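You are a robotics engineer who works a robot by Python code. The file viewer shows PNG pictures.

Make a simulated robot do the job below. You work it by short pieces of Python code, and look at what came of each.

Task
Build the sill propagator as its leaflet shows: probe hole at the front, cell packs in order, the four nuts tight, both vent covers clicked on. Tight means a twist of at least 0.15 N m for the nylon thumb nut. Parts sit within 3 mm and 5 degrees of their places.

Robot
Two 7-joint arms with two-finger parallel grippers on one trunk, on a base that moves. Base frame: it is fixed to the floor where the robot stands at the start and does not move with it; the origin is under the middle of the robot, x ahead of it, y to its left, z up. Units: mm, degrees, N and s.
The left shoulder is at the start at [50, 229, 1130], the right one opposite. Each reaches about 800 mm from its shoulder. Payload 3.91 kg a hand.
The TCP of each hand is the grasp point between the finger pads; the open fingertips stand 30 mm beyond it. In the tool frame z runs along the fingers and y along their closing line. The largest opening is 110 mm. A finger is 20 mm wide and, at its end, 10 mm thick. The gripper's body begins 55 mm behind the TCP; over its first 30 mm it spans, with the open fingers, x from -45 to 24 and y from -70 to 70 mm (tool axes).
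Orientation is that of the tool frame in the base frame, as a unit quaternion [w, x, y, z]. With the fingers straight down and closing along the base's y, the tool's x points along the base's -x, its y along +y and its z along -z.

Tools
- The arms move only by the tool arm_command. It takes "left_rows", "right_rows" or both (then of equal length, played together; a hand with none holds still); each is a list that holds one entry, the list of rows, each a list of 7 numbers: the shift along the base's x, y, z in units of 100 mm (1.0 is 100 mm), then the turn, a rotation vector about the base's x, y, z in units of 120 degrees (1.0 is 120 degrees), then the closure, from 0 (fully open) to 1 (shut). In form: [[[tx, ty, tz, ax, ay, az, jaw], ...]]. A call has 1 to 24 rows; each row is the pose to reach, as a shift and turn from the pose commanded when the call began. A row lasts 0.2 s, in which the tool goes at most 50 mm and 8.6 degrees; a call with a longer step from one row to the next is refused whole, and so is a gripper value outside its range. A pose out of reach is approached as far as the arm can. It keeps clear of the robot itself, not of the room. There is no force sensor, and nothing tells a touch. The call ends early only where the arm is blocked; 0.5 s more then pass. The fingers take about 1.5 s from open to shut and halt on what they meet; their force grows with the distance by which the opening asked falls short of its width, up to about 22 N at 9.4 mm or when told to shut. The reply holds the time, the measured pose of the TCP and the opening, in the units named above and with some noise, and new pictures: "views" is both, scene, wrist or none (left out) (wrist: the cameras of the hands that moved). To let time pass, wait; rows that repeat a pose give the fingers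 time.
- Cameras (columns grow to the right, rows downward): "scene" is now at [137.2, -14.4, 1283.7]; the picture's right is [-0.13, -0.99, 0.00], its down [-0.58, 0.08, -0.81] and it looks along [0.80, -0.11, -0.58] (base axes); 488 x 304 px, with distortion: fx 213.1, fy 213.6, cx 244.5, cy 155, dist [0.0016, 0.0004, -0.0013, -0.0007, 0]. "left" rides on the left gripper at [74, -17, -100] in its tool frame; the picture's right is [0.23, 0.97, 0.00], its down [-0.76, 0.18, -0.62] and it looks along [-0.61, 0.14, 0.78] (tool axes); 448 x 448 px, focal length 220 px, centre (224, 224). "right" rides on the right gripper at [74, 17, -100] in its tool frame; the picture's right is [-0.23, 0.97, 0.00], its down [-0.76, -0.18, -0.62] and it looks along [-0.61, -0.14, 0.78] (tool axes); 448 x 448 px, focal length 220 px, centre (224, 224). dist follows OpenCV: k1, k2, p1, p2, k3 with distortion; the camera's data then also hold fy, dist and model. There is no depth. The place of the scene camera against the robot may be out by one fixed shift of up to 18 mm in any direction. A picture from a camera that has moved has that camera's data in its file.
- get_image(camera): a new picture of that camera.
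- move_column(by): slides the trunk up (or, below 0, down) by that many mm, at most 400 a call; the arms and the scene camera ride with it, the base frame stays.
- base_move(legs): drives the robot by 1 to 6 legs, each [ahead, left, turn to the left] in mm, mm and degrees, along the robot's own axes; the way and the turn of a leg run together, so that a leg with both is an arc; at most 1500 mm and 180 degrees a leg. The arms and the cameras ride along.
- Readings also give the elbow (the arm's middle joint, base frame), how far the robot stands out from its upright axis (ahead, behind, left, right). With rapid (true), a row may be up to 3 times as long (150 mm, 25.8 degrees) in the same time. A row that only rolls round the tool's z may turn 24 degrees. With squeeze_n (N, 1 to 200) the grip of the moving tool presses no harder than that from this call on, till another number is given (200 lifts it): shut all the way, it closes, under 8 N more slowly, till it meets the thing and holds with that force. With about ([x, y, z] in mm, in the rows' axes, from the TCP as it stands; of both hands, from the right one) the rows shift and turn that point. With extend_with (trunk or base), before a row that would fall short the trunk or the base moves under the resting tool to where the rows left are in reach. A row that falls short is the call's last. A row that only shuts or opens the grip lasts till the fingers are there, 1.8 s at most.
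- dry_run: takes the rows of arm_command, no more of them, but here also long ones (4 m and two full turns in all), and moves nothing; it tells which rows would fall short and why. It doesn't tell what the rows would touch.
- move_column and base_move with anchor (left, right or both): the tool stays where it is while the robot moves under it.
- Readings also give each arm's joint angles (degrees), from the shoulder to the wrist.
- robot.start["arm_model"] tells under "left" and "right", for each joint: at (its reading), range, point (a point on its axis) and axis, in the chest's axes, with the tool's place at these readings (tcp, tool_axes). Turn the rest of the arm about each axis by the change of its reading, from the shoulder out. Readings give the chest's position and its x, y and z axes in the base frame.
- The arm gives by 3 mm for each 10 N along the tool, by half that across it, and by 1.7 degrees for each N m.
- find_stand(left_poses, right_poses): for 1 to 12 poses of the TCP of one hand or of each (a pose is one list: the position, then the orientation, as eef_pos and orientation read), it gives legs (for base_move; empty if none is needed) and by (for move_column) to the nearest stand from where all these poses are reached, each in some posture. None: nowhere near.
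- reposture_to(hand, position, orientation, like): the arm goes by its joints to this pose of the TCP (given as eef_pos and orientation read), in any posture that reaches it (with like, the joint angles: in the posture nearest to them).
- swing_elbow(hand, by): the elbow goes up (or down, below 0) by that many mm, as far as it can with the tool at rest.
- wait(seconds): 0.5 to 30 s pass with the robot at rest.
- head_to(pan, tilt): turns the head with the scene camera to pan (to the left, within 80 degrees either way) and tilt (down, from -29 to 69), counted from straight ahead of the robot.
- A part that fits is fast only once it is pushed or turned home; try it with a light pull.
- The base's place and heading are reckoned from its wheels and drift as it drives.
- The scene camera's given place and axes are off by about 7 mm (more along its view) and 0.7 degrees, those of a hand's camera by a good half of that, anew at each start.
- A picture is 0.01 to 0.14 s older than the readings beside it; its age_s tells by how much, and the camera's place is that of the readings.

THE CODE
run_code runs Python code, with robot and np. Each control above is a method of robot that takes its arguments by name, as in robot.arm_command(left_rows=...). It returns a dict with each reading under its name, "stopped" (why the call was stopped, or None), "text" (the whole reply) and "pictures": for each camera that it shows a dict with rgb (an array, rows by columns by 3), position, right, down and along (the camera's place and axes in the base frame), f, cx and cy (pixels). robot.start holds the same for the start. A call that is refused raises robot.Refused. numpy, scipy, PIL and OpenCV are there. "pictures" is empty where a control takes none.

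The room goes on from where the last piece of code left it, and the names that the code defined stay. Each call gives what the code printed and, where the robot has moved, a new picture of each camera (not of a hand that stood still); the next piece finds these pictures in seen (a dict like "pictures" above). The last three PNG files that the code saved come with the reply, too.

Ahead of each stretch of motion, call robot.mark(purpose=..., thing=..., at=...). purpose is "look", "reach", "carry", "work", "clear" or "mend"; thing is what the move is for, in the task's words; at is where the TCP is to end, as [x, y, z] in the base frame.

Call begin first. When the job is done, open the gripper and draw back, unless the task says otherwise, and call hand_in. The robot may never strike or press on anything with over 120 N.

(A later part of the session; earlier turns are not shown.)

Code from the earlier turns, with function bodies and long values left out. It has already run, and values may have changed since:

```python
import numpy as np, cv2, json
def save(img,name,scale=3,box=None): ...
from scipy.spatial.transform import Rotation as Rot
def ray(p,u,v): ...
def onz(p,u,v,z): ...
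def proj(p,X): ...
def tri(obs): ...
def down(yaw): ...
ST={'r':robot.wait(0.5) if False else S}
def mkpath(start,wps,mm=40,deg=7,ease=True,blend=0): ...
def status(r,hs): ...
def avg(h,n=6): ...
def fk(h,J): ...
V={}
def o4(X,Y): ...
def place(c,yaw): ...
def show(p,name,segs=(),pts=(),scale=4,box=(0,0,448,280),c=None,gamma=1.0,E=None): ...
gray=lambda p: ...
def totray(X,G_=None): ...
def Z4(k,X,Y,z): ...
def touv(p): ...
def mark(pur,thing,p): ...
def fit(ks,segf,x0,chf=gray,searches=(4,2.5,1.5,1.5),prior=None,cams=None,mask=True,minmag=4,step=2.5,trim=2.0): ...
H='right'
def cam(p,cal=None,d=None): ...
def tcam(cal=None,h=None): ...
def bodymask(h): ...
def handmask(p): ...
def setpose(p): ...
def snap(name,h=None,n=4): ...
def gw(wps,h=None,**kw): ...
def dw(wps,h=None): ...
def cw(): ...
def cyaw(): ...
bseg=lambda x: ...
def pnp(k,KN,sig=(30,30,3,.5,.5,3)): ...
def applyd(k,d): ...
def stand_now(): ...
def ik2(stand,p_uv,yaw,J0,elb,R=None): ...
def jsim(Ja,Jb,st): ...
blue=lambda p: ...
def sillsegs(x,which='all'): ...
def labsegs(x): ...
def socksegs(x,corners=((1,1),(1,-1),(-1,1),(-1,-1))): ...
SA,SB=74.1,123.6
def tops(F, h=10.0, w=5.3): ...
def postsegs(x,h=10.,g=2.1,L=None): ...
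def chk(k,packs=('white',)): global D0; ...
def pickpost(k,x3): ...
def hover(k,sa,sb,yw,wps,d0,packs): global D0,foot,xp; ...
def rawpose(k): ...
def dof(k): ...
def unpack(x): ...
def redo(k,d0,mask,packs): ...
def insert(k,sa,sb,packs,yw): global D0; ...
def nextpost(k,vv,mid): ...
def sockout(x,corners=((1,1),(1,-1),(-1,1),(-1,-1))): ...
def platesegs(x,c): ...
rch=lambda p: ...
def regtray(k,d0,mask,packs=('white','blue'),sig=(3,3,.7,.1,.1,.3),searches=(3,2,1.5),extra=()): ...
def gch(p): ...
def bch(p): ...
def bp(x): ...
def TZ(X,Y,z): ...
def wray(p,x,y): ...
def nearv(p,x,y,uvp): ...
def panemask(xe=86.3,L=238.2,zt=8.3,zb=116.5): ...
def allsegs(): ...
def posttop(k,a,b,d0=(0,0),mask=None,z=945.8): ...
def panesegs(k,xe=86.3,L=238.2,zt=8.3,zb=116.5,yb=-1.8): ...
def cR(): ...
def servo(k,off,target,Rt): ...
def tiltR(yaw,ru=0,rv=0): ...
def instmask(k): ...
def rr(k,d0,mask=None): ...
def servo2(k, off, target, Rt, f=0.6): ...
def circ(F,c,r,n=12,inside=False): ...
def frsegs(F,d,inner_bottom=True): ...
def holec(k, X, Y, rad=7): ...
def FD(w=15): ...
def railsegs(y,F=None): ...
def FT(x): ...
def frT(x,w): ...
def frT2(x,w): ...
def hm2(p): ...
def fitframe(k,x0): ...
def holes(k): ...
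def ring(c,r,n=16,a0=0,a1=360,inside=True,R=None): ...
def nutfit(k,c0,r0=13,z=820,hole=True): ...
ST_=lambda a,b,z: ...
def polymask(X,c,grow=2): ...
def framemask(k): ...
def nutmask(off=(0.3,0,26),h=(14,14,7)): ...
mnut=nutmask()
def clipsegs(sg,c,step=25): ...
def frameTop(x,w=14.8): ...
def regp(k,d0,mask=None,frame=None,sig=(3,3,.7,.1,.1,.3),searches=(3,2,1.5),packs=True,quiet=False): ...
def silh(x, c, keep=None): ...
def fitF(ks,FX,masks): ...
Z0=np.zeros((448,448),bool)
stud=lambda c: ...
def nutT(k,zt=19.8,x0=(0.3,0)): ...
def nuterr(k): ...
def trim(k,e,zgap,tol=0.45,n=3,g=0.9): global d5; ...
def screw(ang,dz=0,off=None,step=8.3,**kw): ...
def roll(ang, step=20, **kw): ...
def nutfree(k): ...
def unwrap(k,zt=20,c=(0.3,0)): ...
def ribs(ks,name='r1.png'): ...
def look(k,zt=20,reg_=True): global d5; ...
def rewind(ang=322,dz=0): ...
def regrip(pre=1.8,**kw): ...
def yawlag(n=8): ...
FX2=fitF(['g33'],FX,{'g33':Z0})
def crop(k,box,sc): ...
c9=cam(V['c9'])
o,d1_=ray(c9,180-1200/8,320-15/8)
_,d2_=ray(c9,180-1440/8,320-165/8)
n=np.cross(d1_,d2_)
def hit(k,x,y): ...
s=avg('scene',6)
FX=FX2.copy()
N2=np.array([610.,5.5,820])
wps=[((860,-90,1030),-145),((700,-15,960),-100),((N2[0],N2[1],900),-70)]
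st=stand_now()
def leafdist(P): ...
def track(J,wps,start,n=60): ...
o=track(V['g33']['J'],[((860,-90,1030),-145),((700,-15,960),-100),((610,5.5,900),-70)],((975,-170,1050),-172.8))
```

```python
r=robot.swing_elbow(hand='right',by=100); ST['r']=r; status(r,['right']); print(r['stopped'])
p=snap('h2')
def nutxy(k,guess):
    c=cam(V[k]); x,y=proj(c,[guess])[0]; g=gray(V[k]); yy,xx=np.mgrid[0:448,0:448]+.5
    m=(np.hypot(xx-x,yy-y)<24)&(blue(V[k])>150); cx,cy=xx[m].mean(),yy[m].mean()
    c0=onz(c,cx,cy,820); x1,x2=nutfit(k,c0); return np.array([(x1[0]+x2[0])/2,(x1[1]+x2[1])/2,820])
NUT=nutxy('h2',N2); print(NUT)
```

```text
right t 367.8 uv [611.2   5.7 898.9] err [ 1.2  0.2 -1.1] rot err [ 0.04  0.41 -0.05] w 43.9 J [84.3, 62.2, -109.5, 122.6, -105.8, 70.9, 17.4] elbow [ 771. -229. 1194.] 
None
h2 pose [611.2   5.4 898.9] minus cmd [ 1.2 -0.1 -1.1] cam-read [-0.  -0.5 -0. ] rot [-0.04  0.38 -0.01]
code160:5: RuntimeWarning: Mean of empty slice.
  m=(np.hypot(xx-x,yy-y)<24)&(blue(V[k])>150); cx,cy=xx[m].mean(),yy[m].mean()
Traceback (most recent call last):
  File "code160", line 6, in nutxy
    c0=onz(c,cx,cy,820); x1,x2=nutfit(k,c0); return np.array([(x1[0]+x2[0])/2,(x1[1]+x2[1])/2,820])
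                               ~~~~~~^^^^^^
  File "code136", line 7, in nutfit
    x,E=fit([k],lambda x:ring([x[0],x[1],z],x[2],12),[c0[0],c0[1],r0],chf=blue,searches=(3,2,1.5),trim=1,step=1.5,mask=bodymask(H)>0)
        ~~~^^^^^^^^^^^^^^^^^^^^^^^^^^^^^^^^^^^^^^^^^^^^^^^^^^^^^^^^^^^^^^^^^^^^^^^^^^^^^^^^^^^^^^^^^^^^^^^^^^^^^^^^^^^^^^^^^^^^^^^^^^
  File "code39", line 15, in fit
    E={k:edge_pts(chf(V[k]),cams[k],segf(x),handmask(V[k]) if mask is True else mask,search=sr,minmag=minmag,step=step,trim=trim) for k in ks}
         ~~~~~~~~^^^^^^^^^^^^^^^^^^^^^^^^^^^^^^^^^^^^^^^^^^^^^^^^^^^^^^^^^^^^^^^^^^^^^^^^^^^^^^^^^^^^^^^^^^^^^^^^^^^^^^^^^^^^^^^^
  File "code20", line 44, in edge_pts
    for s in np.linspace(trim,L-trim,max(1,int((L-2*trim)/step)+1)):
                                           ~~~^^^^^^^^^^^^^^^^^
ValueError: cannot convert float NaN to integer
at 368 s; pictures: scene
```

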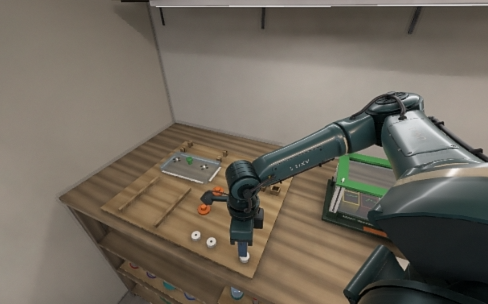

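```python
def nutxy(k,guess):
    c=cam(V[k]); x,y=proj(c,[guess])[0]; b=V[k]['rgb'][...,2].astype(float); yy,xx=np.mgrid[0:448,0:448]+.5
    m=(np.hypot(xx-x,yy-y)<26)&(b>165); cx,cy=xx[m].mean(),yy[m].mean()
    c0=onz(c,cx,cy,820); x1,x2=nutfit(k,c0); return np.array([(x1[0]+x2[0])/2,(x1[1]+x2[1])/2,820])
NUT=nutxy('h2',N2); print(NUT)
def nutdown(k,NUT,k2):
    e=V[k]['P']-V[k]['cw']; tgt=np.array([NUT[0]-0.8*e[0],NUT[1]-0.8*e[1],840.5])
    r=gw([(tgt+[0,0,20],cR()),(tgt,cR())],mm=20)
    p=snap(k2); x1,x2=nutfit(k2,NUT); t=p['Rw'].inv().apply(np.array([x2[0],x2[1],820])-p['P']); print('in tool',t.round(2),'rim r',x1[2].round(2)); return t
t=nutdown('h2',NUT,'h3'); show(V['h3'],'r0.png',scale=10,box=(170,140,280,240))
```

```text
fit [610.03   2.97  12.99] n 52 med 0.092
fit [610.03   2.96   3.1 ] n 19 med 0.11
[610.03084698   2.96338461 820.        ]
right t 369.2 uv [610.1   2.5 841.4] err [ 1.1 -0.5  0.9] rot err [ 0.04  0.41 -0.05] w 43.9 J [79.8, 58.8, -114.7, 117.7, -111.8, 63.5, 19.2] elbow [ 765. -215. 1169.] 
h3 pose [610.8   2.3 840.9] minus cmd [ 1.7 -0.8  0.4] cam-read [ 1.2 -0.5 -1.1] rot [-0.05  0.39  0.03]
fit [610.64   3.16  12.9 ] n 70 med 0.145
fit [610.67   3.09   3.21] n 28 med 0.156
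in tool [ 0.77  0.34 20.85] rim r 12.9
at 369 s; pictures: scene, right, r0.png
```

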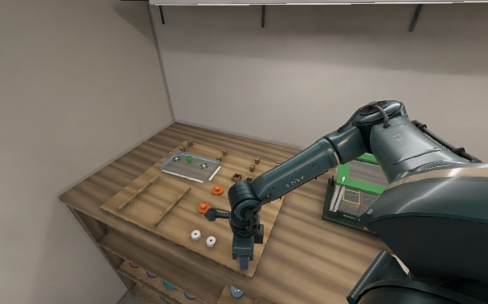

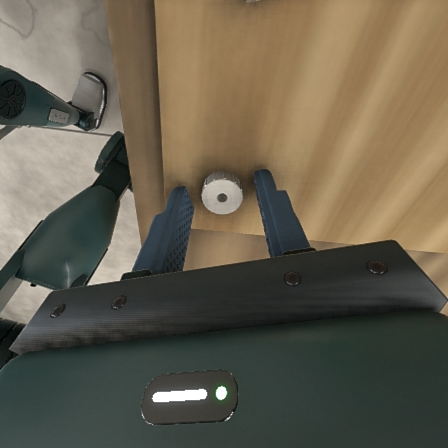

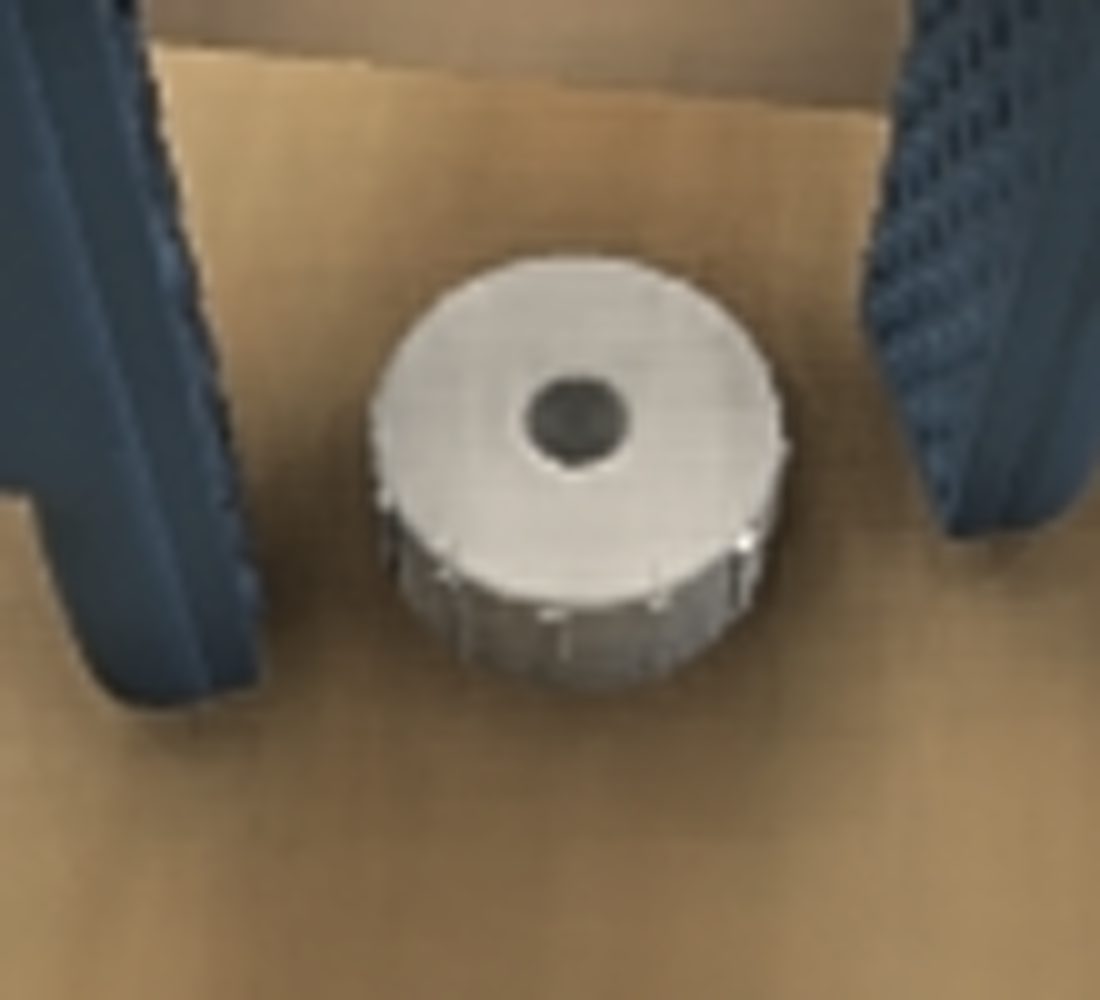

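```python
r=gw([(cw()+cR().apply([t[0],t[1],0.7]),cR(),1.0)],ease=False,hold=4,squeeze_n=16)
p=snap('h4'); x=nutT('h4',20.2); ON=np.array([x[0],x[1],32.2])
tg=ST_(-1,-1,1036)+[0.5,2,0]
wps=[((625,-5,900),-66),((780,-130,1020),-40),((852,-300,1045),-15),(tg,3)]
o=track(p['J'],wps,(cw(),cyaw()))
print(min(a[2] for a in o),o[-1])
mark('carry','nut',ST_(-1,-1,990))
if min(a[2] for a in o)>105 and abs(o[-1][3][6])<168 and dw(wps):
    r=gw(wps,mm=35,deg=8)
    p=snap('h5'); show(p,'r0.png',frameTop(FX))
```

```text
right t 370.5 uv [610.1   3.4 839.3] err [ 1.  -0.4 -0.5] rot err [ 0.04  0.41 -0.05] w 23.7 J [79.5, 58.5, -114.6, 117.3, -111.9, 63.4, 19.2] elbow [ 764. -213. 1171.] 
h4 pose [610.3   3.5 838.7] minus cmd [ 1.2 -0.4 -1.1] cam-read [ 0.5  0.1 -1.3] rot [-0.04  0.24 -0.02]
fit [-0.77 -0.2   3.24] n 26 med 0.091
139 (array([ 856., -439., 1036.]), array([ 579., -541., 1170.]), 215, array([ 101.,  135.,  -88.,   96.,  -97.,  101., -159.]))
every row is in reach
right t 375.0 uv [ 859.  -440.  1035.1] err [ 2.8 -0.8 -0.9] rot err [-0.34  0.13  0.18] w 23.7 J [96.6, 135.3, -87.9, 96.2, -94.3, 97.4, -158.7] elbow [ 579. -543. 1188.] 
h5 pose [ 857.7 -439.1 1034.7] minus cmd [ 1.4  0.1 -1.3] cam-read [-2.6  1.9 -0.8] rot [-0.46  0.1   0.09]
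at 375 s; pictures: scene, right, r0.png
```

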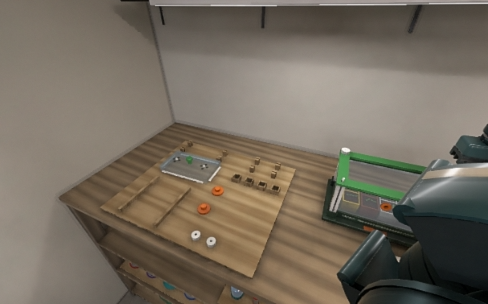

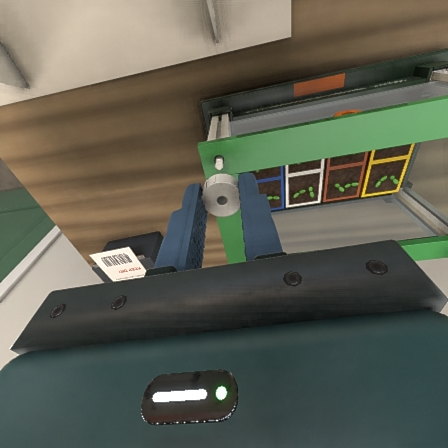

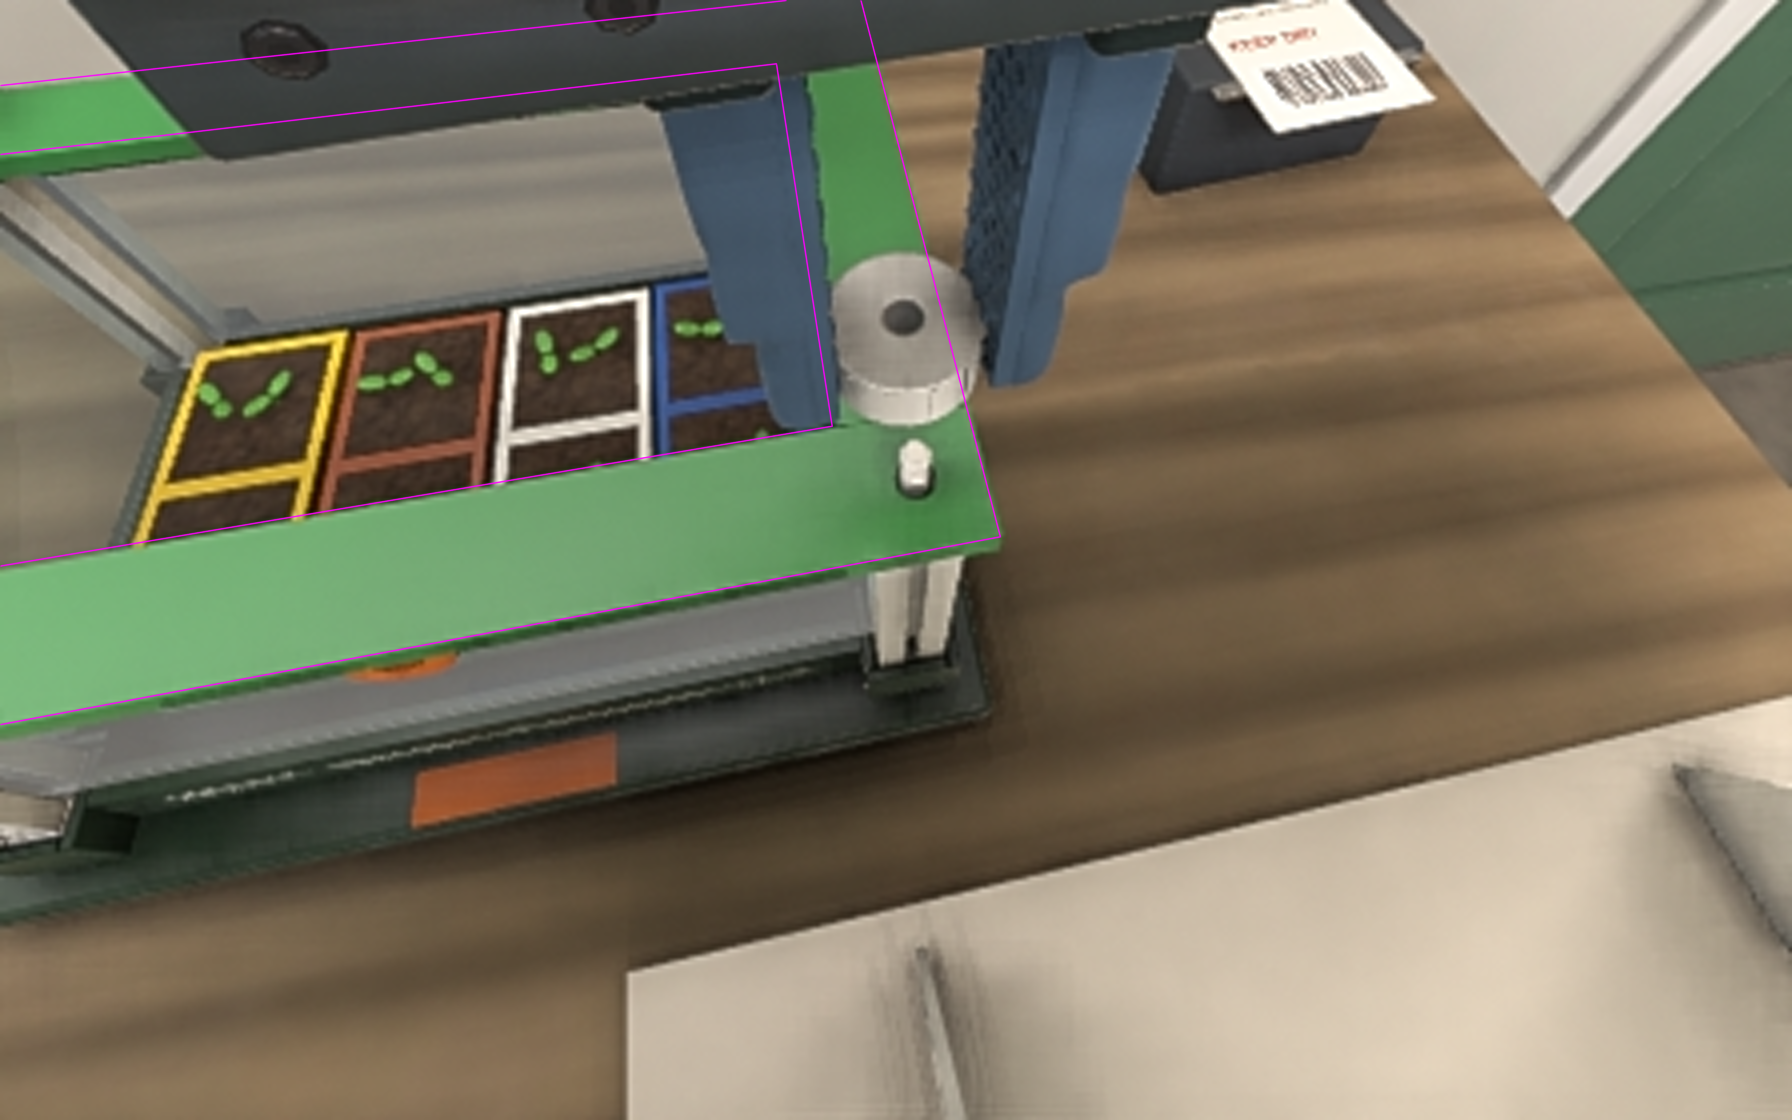

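```python
d5=regp('h5',[-0.5,-2.5,0.5],mnut,None,searches=(5,3,2,1.5)); d5=regp('h5',d5,mnut,None)
print('leaflet foot now',Z4('h5',628,972,803),'before',Z4('a5',1024,494,803))
FX=fitF(['h5','g33'],FX,{'h5':mnut,'g33':Z0})
x=nutT('h5',19.0); ON=np.array([x[0],x[1],31.0])
def studsegs(c):
    return ring([c[0],c[1],967.8],2.2,8)+ring([c[0],c[1],966.5],3,8)+ring([c[0],c[1],FX[3]],3,8)
def studfit(k,c0):
    # silhouette of the stud against the green frame: two sides and the far arc of its tip
    cp=cam(V[k])['position']; a0=np.degrees(np.arctan2(c0[1]-cp[1],c0[0]-cp[0]))
    def sg(x):
        S_=ring([x[0],x[1],967.2],2.9,4,a0-90,a0+90)
        for s_ in(1,-1):
            n=np.array([np.cos(np.radians(a0+90*s_)),np.sin(np.radians(a0+90*s_)),0])*3.0; c=np.array([x[0],x[1],0])
            S_.append((c+n+[0,0,967],c+n+[0,0,959],c+[0,0,963],1))
        return S_
    x,E=fit([k],sg,c0[:2],chf=lambda p:p['rgb'][...,0].astype(float),searches=(3,2,1.5),trim=.5,step=.8,mask=mnut&False)
    print('stud',totray([x[0],x[1],0])); return np.array([x[0],x[1],968])
print('check on BL'); studfit('g5',ST_(1,1,0))
STUD=studfit('h5',ST_(-1,-1,0)); e=nuterr('h5')
Ff=place([FX[0],FX[1],FX[3]],FX[2])
show(V['h5'],'r0.png',frameTop(FX)+studsegs(STUD)+ring(Ff(-SA,-SB,0),4.5),scale=24,box=(197,142,242,187))
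```

```text
regp [-0.43  0.72  0.37  0.11  0.   -0.19] [106, 98, 84, 19] med 0.09 pose [ 857.3 -438.3 1035.1] minus cmd [ 1.   0.8 -0.9] tilt [-0.1  -0.35]
regp [-0.45  0.76  0.39  0.1   0.   -0.2 ] [106, 98, 84, 19] med 0.09 pose [ 857.3 -438.3 1035.1] minus cmd [ 1.   0.9 -0.9] tilt [-0.1  -0.36]
leaflet foot now [ 786.9 -348.5  803. ] before [ 786.1 -349.   803. ]
frame [ -1.2  -0.2 957.4] -0.03 [89, 111] 0.15
fit [0.04 0.11 3.26] n 27 med 0.082
check on BL
fit [1000.43 -192.58] n 20 med 0.134
stud [ 73.8 123.1   0. ]
fit [ 855.64 -441.14] n 20 med 0.164
stud [ -74.2 -123.6    0. ]
nut bottom - stud tip [ 1.53  2.76 36.08]
at 375 s; pictures: r0.png
```

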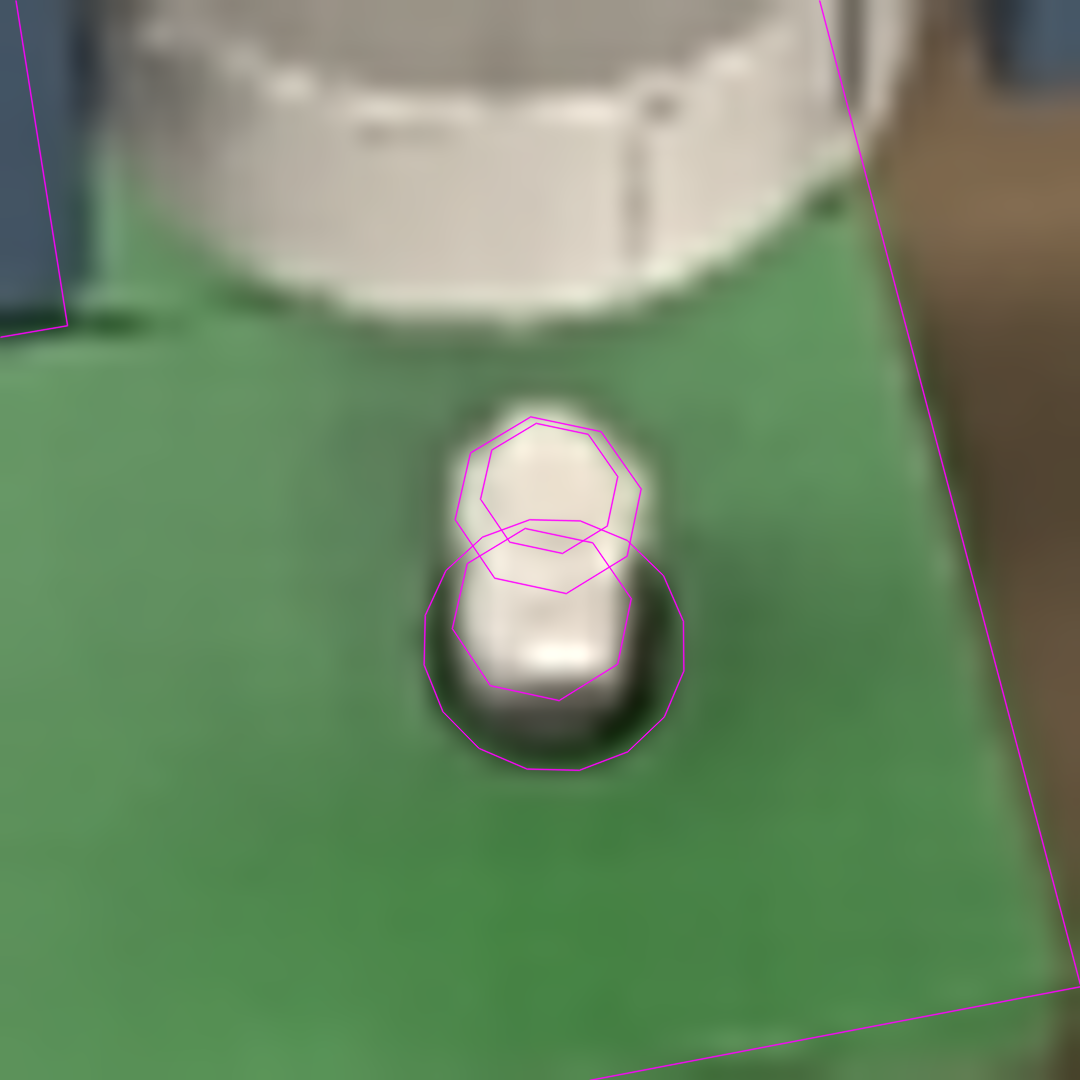

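```python
STUD=STUD+[0.25,0,0]
def seton(k,k2,k3,yaw):
    global d5
    P,R=servo2(k,ON,STUD+[0,0,3.5],down(yaw),f=0.5); print(P-cw())
    r=gw([(P,R)],mm=9,hold=2)
    p=snap(k2); d5=regp(k2,d5,mnut,FX); e=nuterr(k2)
    e=trim(k2,e,2.0,tol=0.6)
    if np.hypot(e[0],e[1])>0.8: return False
    c0=cw()-[0.6*e[0],0.6*e[1],0]
    r=gw([(c0-[0,0,min(e[2],1.5)],cR()),(c0-[0,0,e[2]+6.4+2.8],cR())],mm=2.5,hold=1)
    p=snap(k3); d5=regp(k3,d5,mnut,FX); e=nuterr(k3); x=nutT(k3,ON[2]-12); p['nut']=(x[0],x[1],ON[2]-12)
    show(p,'r0.png',scale=10,box=(170,140,280,240)); return e
e=seton('h5','h6','h7',6)
```

```text
[ -0.606666   -2.8955161 -32.5763357]
right t 376.6 uv [ 856.8 -442.5 1003.9] err [ 1.2 -0.4  0.5] rot err [-0.12  0.12 -0.17] w 23.7 J [97.7, 136.4, -93.5, 96.0, -95.2, 92.3, -162.2] elbow [ 574. -545. 1185.] 
h6 pose [ 856.8 -441.8 1003.6] minus cmd [1.1 0.3 0.2] cam-read [-0.1  1.4 -0.6] rot [-0.1   0.13 -0.29]
regp [-0.68  0.08  0.27  0.08  0.01 -0.17] [74, 69, 40, 1, 76] med 0.12 pose [ 856.1 -441.7 1003.9] minus cmd [0.4 0.4 0.4] tilt [-0.06  0.34]
nut bottom - stud tip [ 0.11 -0.28  4.87]
right t 378.5 uv [ 855.4 -442.4  991.1] err [-0.2 -0.5  1.7] rot err [-0.24  0.12 -0.17] w 23.7 J [98.2, 136.4, -95.0, 95.8, -95.7, 91.2, -162.3] elbow [ 576. -544. 1176.] 
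h7 pose [ 856.2 -442.6  991.5] minus cmd [ 0.6 -0.7  2.1] cam-read [ 1.6 -0.5  0.8] rot [-0.33  0.18 -0.25]
regp [-0.21  0.81  0.92  0.13 -0.04 -0.14] [68, 61, 31, 0, 55] med 0.09 pose [ 856.  -441.8  992.4] minus cmd [0.4 0.1 3. ] tilt [-0.06  0.17]
nut bottom - stud tip [ 0.02 -0.48 -6.59]
fit [0.05 0.14 3.27] n 27 med 0.074
at 379 s; pictures: scene, right, r0.png
```

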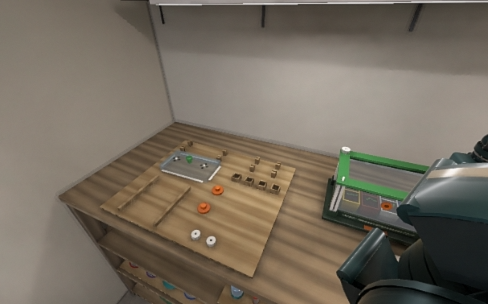

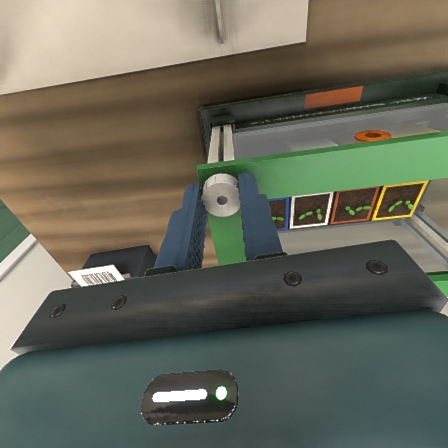

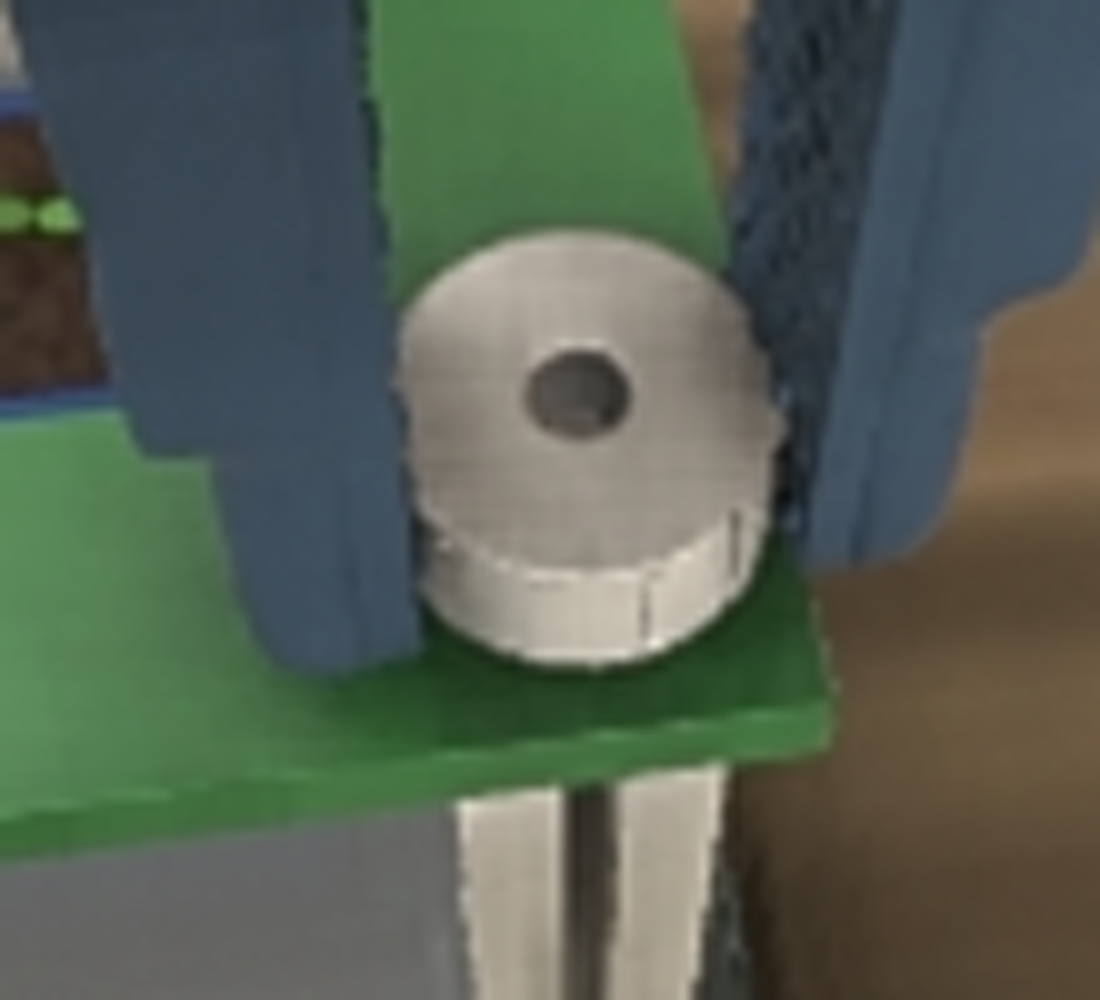

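```python
def J7(): return ST['r']['right_joint angles'][6]
def elbow(): return touv(ST['r']['right_elbow']) if 'right_elbow' in ST['r'] else None
def setz(z): c=cw(); return np.array([c[0],c[1],z])
def strokes(pre,z0,n=4,first=True,i0=1):
    # z0: commanded z (unloaded) at which the nut's top was 20 mm under the TCP when it was set on
    ks=[]
    for i in range(i0,n+1):
        if i>1:
            zi=z0-1.14*(i-1)
            r=gw([(setz(zi),cR(),0.68)],ease=False,hold=1,quiet=True)
            r=roll(-(J7()+164),23,quiet=True)
            if r['bad']: return ks
            p=snap(pre+'o%d'%i); x=nutT(pre+'o%d'%i,20); off=np.array([x[0],x[1],0])
            if np.hypot(*off[:2])>3: print('off centre'); return ks
            P=cw()+(cR().apply(off)*0.8 if np.hypot(*off[:2])>0.5 else 0)
            r=gw([(P,cR(),1.0)],ease=False,hold=4 if np.hypot(*off[:2])>0.5 else 1,quiet=True)
            r=gw([(cw()-[0,0,1.8],cR())],ease=False,quiet=True)
            look(pre+'a%d'%i,reg_=False); ks.append(pre+'a%d'%i)
        r=roll(164-J7(),19)
        look(pre+'b%d'%i,reg_=False); ks.append(pre+'b%d'%i)
        if r['bad']: return ks
    return ks
print([k for k in ST['r'] if 'elbow' in k])
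mark('work','nut',cw())
z0=cw()[2]+2.6+1.0; print(z0)
ks=strokes('h',z0,2)
ribs(['h7']+ks); show(V[ks[-1]],'r0.png',scale=10,box=(170,140,280,240))
```

```text
['left_elbow', 'right_elbow']
992.9570612079658
right t 383.2 uv [ 856.8 -441.5  991.6] err [1.2 0.4 2.2] rot err [-0.33 -0.35 -0.09] w 23.7 J [107.2, 137.2, -95.4, 96.1, -102.0, 97.2, 163.0] elbow [ 571. -537. 1146.] 
hb1 pose [ 857.3 -442.   990.6] minus cmd [ 1.7 -0.1  1.3] cam-read [ 0.9 -1.1 -1.9] rot [-0.33 -0.29 -0.27]
fit [-0.67 -0.02  3.29] n 26 med 0.096
ho2 pose [ 856.7 -441.7  991.7] minus cmd [ 1.1  0.2 -0.1] cam-read [ 0.  -1.1  0.1] rot [-0.1   0.4   0.22]
fit [ 0.72 -0.16  3.23] n 26 med 0.084
ha2 pose [ 856.5 -442.4  992.2] minus cmd [ 1.4 -0.3  2.2] cam-read [ 0.7  0.1 -1.3] rot [-0.03  0.14  0.08]
fit [0.07 0.14 3.29] n 27 med 0.09
right t 394.5 uv [ 856.9 -441.4  990.8] err [1.9 0.7 0.8] rot err [-0.32  0.01  0.32] w 24.6 J [107.9, 137.2, -95.8, 96.0, -102.4, 97.6, 162.8] elbow [ 572. -538. 1144.] 
hb2 pose [ 857.2 -442.   990.9] minus cmd [2.1 0.1 0.9] cam-read [ 0.5 -1.2  0.2] rot [-0.27 -0.06  0.27]
fit [0.08 0.15 3.32] n 27 med 0.098
at 394 s; pictures: scene, right, r1.png, r0.png
```

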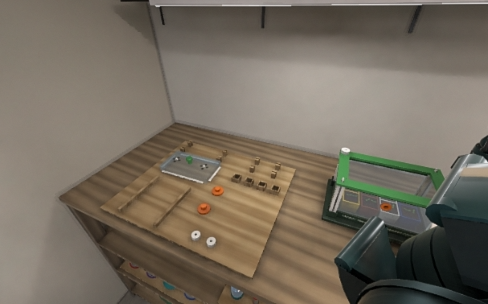

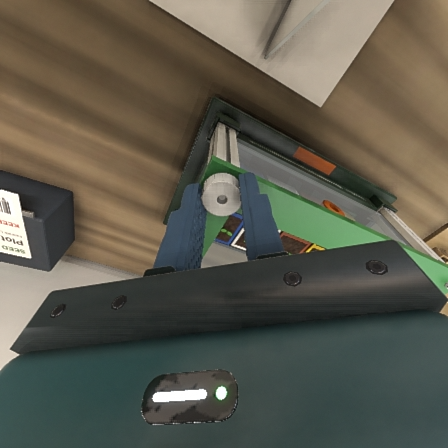

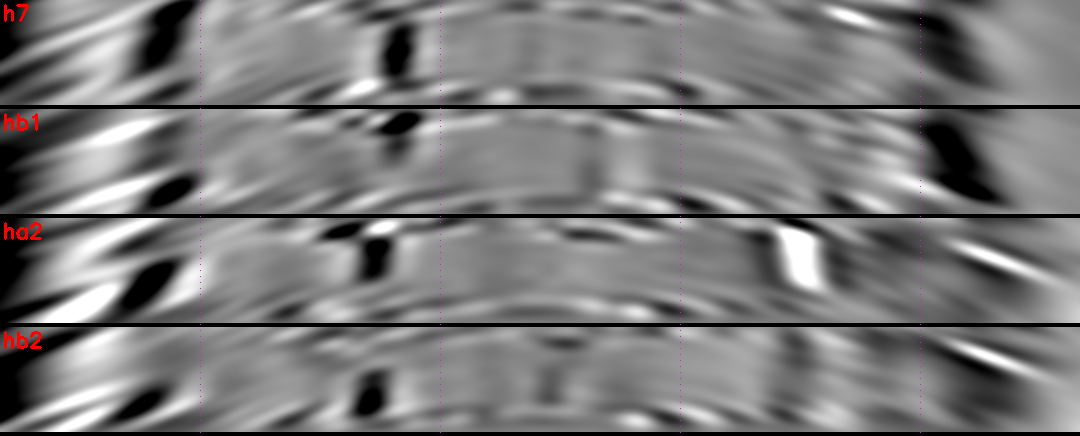

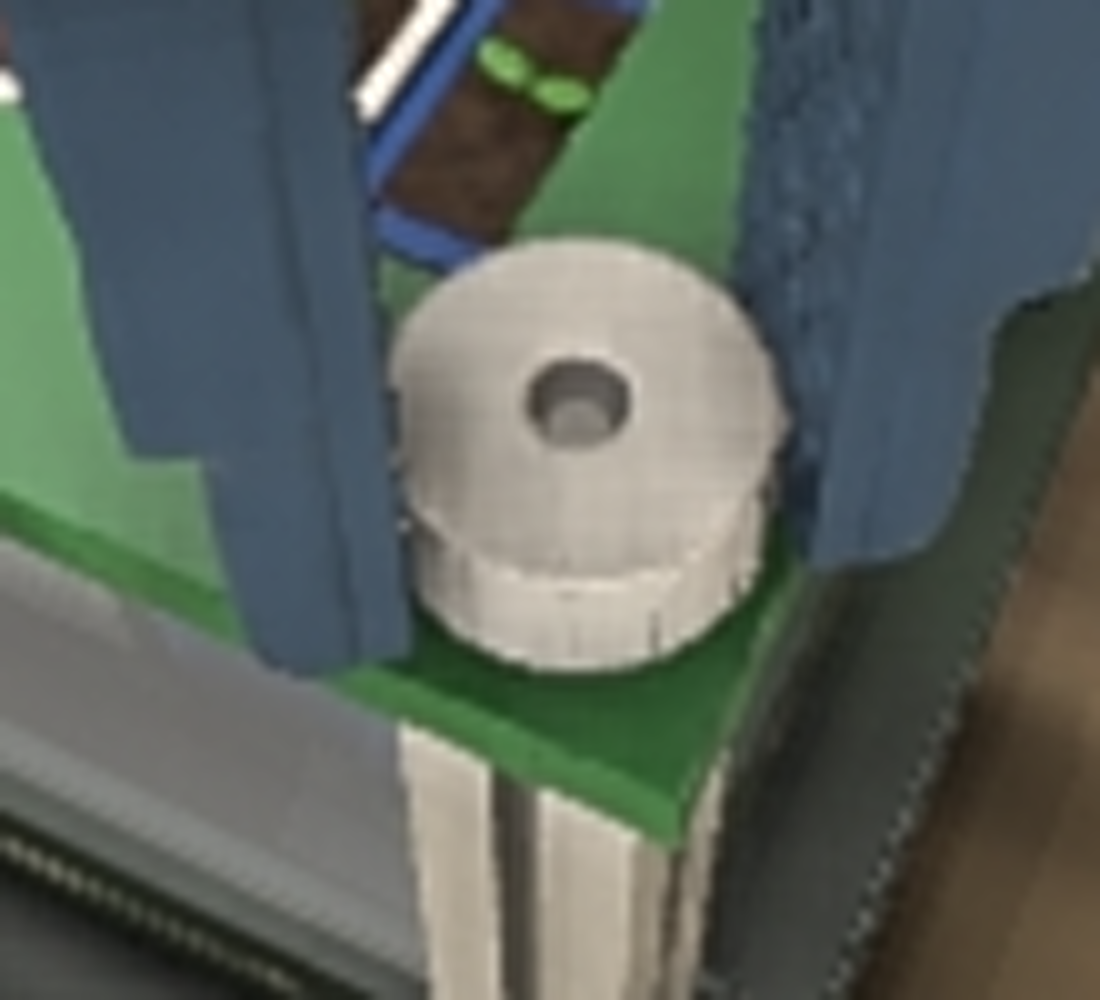

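```python
ks=strokes('h',z0,4,i0=3)
def last(pre,z0,back=200,fast=95,slow=50):
    zi=z0-1.14*4
    r=gw([(setz(zi),cR(),0.68)],ease=False,hold=1,quiet=True)
    r=roll(-back,23,quiet=True)
    p=snap(pre+'o5'); x=nutT(pre+'o5',20); off=np.array([x[0],x[1],0])
    P=cw()+(cR().apply(off)*0.8 if np.hypot(*off[:2])>0.5 else 0)
    r=gw([(P,cR(),1.0)],ease=False,hold=4 if np.hypot(*off[:2])>0.5 else 1,quiet=True)
    r=gw([(cw()-[0,0,1.4],cR())],ease=False,quiet=True)
    look(pre+'a5',reg_=False)
    r=roll(fast,16); look(pre+'b5',reg_=False)
    r=roll(slow,4); look(pre+'c5',reg_=False)
    return [pre+'a5',pre+'b5',pre+'c5']
if ks and ks[-1]=='hb4':
    ks+=last('h',z0)
ribs(ks); show(V[ks[-1]],'r0.png',scale=10,box=(170,140,280,240))
```

```text
ho3 pose [ 857.  -441.7  990.6] minus cmd [ 2.   0.4 -0.1] cam-read [ 1.2  0.8 -3. ] rot [-0.09  0.22  0.12]
fit [0.05 0.07 3.27] n 27 med 0.091
ha3 pose [ 855.5 -442.4  990.1] minus cmd [ 0.5 -0.3  1.2] cam-read [ 0.5  1.  -1.1] rot [-0.14  0.03  0.24]
fit [-0.03  0.05  3.32] n 27 med 0.121
right t 405.6 uv [ 856.7 -442.4  989.6] err [ 1.7 -0.3  0.7] rot err [-0.11 -0.28 -0.26] w 25.3 J [107.9, 137.3, -95.8, 95.9, -102.3, 97.4, 163.2] elbow [ 571. -539. 1141.] 
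hb3 pose [ 856.3 -441.4  989.7] minus cmd [1.3 0.7 0.8] cam-read [-0.8  2.   0.1] rot [-0.24 -0.21 -0.28]
fit [-0.11  0.1   3.38] n 28 med 0.16
ho4 pose [ 855.8 -441.1  989.7] minus cmd [0.8 1.  0.2] cam-read [-0.1  0.4  0.3] rot [-0.22  0.29  0.09]
fit [0.3  0.04 3.34] n 28 med 0.153
ha4 pose [ 855.7 -440.9  989.5] minus cmd [0.6 1.2 1.8] cam-read [0.  0.4 0.3] rot [-0.24  0.24  0.09]
fit [0.08 0.14 3.36] n 28 med 0.102
right t 416.4 uv [ 857.7 -442.6  988. ] err [ 2.7 -0.5  0.3] rot err [-0.29 -0.09  0.02] w 24.8 J [108.4, 137.3, -96.2, 95.9, -102.8, 97.5, 162.6] elbow [ 574. -537. 1145.] 
hb4 pose [ 857.2 -442.7  988.2] minus cmd [ 2.2 -0.6  0.5] cam-read [-1.1 -0.3  0.4] rot [-0.44 -0.23 -0.02]
fit [-0.13  0.1   3.33] n 27 med 0.08
ho5 pose [ 855.9 -442.   988. ] minus cmd [ 0.9  0.1 -0.4] cam-read [ 0.2 -1.2  0.2] rot [0.26 0.01 0.32]
fit [-0.75  0.1   3.37] n 28 med 0.097
ha5 pose [ 855.5 -442.6  987.5] minus cmd [0.7 0.1 0.5] cam-read [-0.1 -1.5 -0.6] rot [0.35 0.   0.11]
fit [-0.65 -0.21  3.39] n 28 med 0.115
right t 423.6 uv [ 855.5 -441.9  987.8] err [0.8 0.7 0.8] rot err [-0.05 -0.36  0.08] w 24.2 J [100.6, 137.0, -95.6, 96.3, -97.5, 91.9, 58.6] elbow [ 572. -543. 1167.] 
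hb5 pose [ 855.5 -442.   988.2] minus cmd [0.7 0.7 1.2] cam-read [-0.2 -0.1  0.8] rot [-0.05 -0.47  0.03]
fit [-0.98 -0.04  3.3 ] n 26 med 0.085
right t 426.5 uv [ 855.5 -441.8  987.6] err [0.7 0.8 0.6] rot err [-0.2  -0.2   0.12] w 23.6 J [103.6, 137.2, -95.8, 96.2, -99.5, 94.1, 108.2] elbow [ 572. -541. 1160.] 
hc5 pose [ 855.5 -441.7  987.5] minus cmd [0.7 0.9 0.6] cam-read [-0.1  0.2 -0.1] rot [-0.12 -0.35  0.04]
fit [-0.45 -0.01  3.33] n 27 med 0.079
at 426 s; pictures: scene, right, r1.png, r0.png
```

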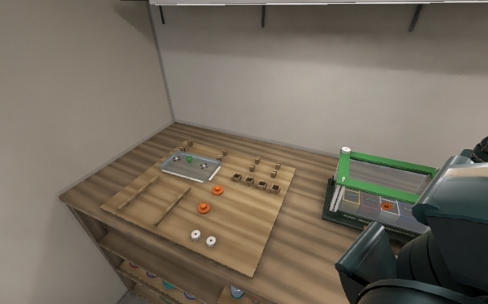

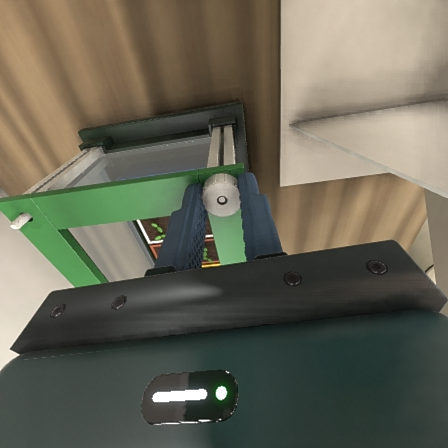

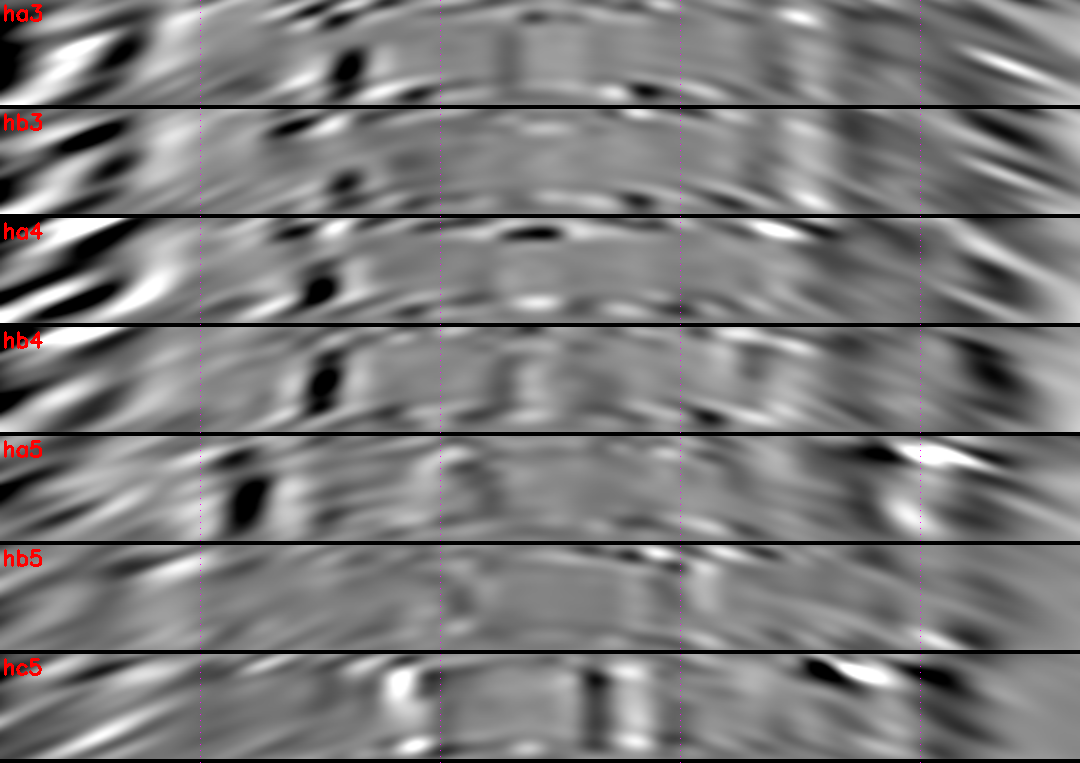

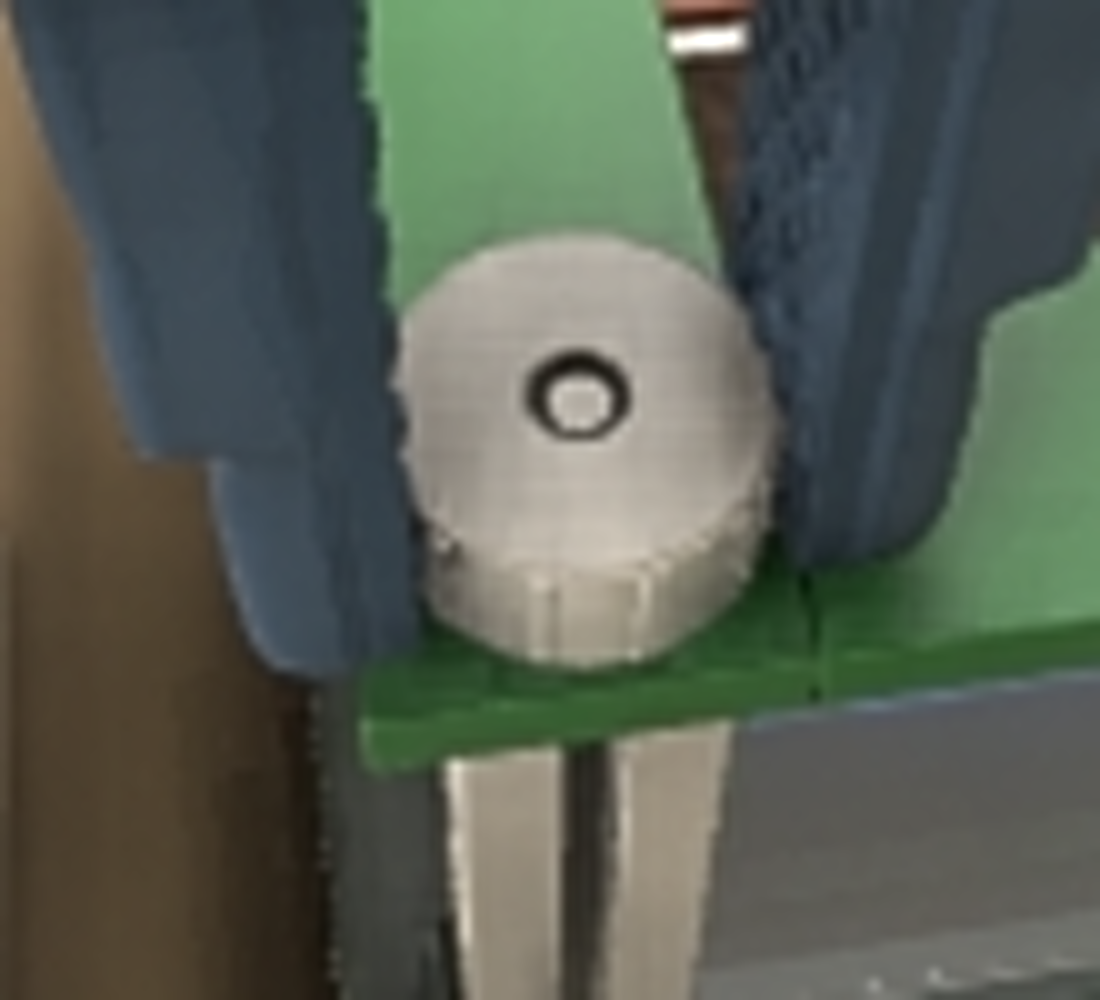

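```python
r=roll(15,2); look('hd5',reg_=False)
ribs(['ha5','hb5','hc5','hd5']); show(V['hd5'],'r0.png',scale=10,box=(170,140,280,240))
```

```text
right t 428.3 uv [ 855.5 -441.7  987.5] err [0.7 0.9 0.5] rot err [-0.24 -0.22  0.3 ] w 23.6 J [105.0, 137.2, -96.1, 96.1, -100.4, 94.9, 123.0] elbow [ 572. -540. 1152.] 
hd5 pose [ 855.6 -442.4  987.1] minus cmd [0.8 0.2 0.1] cam-read [ 0.1 -1.4 -0.8] rot [-0.28 -0.28  0.15]
fit [-0.52 -0.03  3.34] n 27 med 0.076
at 428 s; pictures: scene, right, r1.png, r0.png
```

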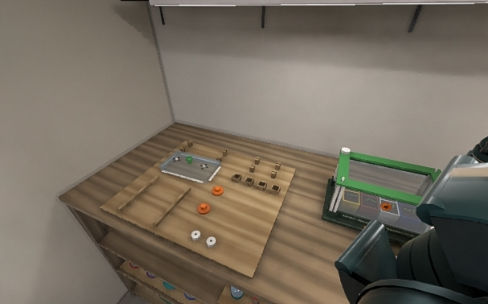

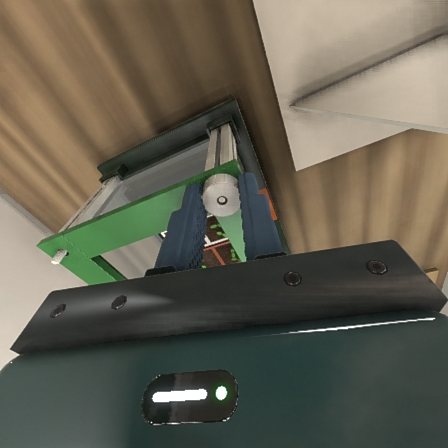

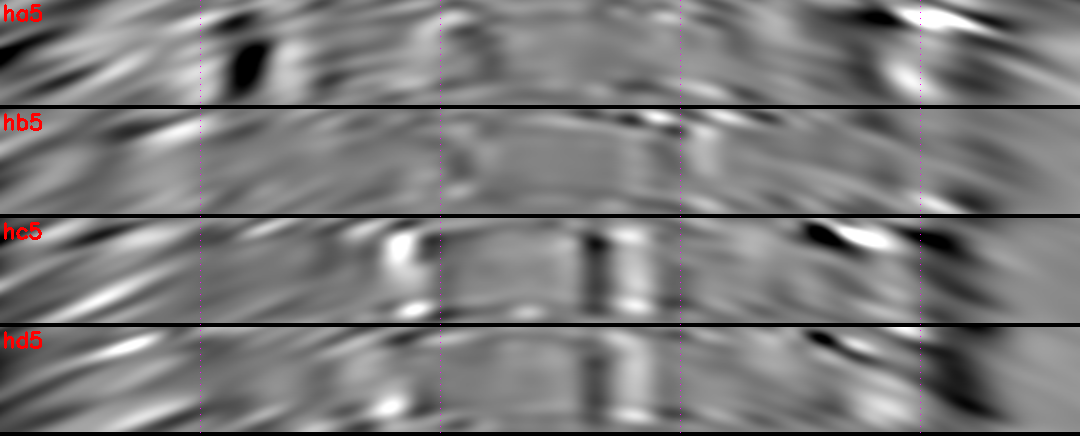

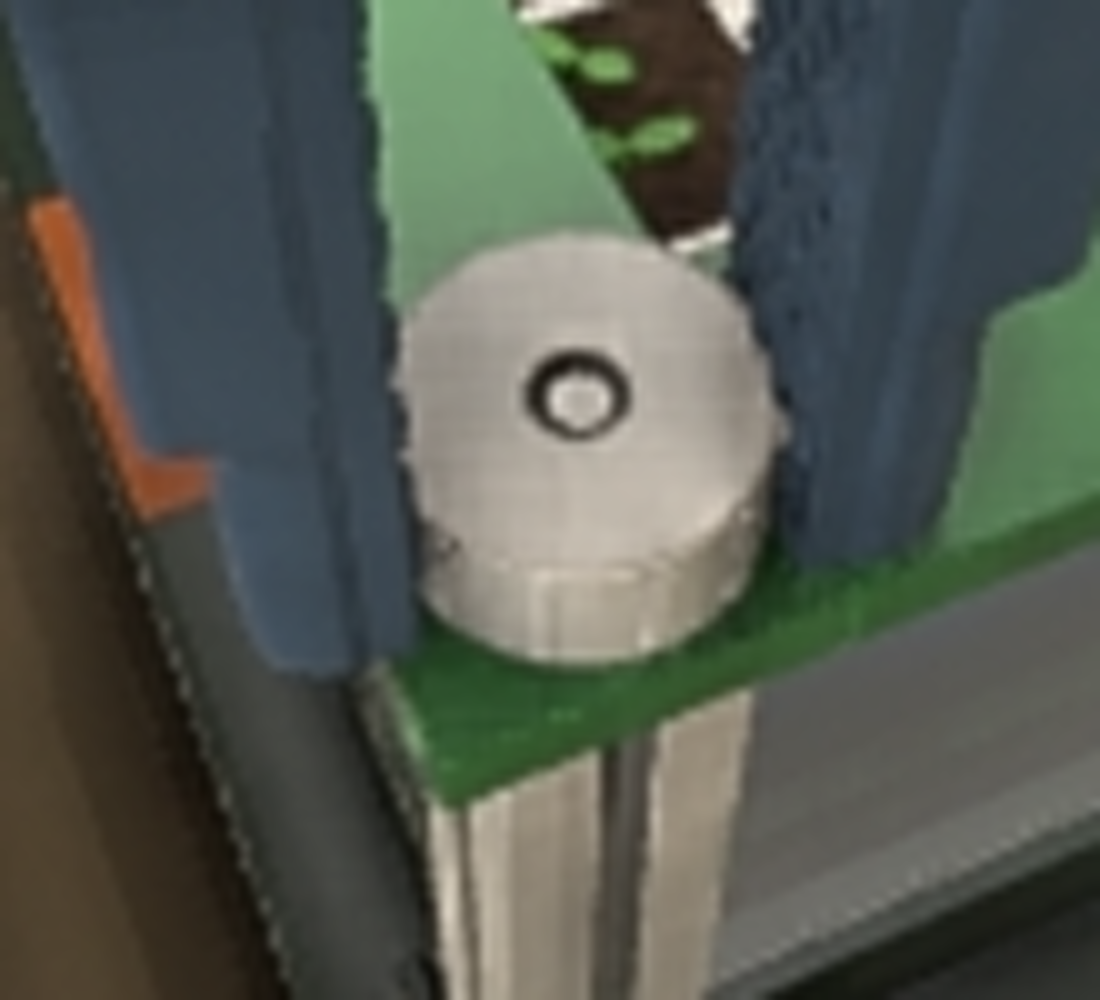

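```python
r=roll(20,2.5); look('he5',reg_=False)
r=roll(20,2.5); look('hf5',reg_=False)
ribs(['hc5','hd5','he5','hf5']); show(V['hf5'],'r0.png',scale=10,box=(170,140,280,240))
```

```text
right t 430.2 uv [ 856.2 -442.1  988.4] err [1.4 0.6 1.4] rot err [-0.3   0.02  0.72] w 24.4 J [106.2, 137.2, -96.2, 95.9, -101.3, 96.1, 142.2] elbow [ 573. -540. 1150.] 
he5 pose [ 855.7 -441.8  987.9] minus cmd [0.9 0.8 0.9] cam-read [-0.9  0.5 -1. ] rot [-0.34 -0.01  0.78]
fit [-1.07 -0.06  3.33] n 26 med 0.065
right t 432.0 uv [ 856.  -442.   988.5] err [1.2 0.7 1.5] rot err [-0.35  0.12  0.63] w 25.5 J [107.6, 137.3, -96.1, 96.0, -102.2, 97.2, 162.2] elbow [ 572. -539. 1145.] 
hf5 pose [ 856.4 -441.8  988. ] minus cmd [1.6 0.9 1. ] cam-read [ 0.9  0.4 -1. ] rot [-0.46  0.11  0.46]
fit [-1.2   0.07  3.31] n 26 med 0.091
at 432 s; pictures: scene, right, r1.png, r0.png
```

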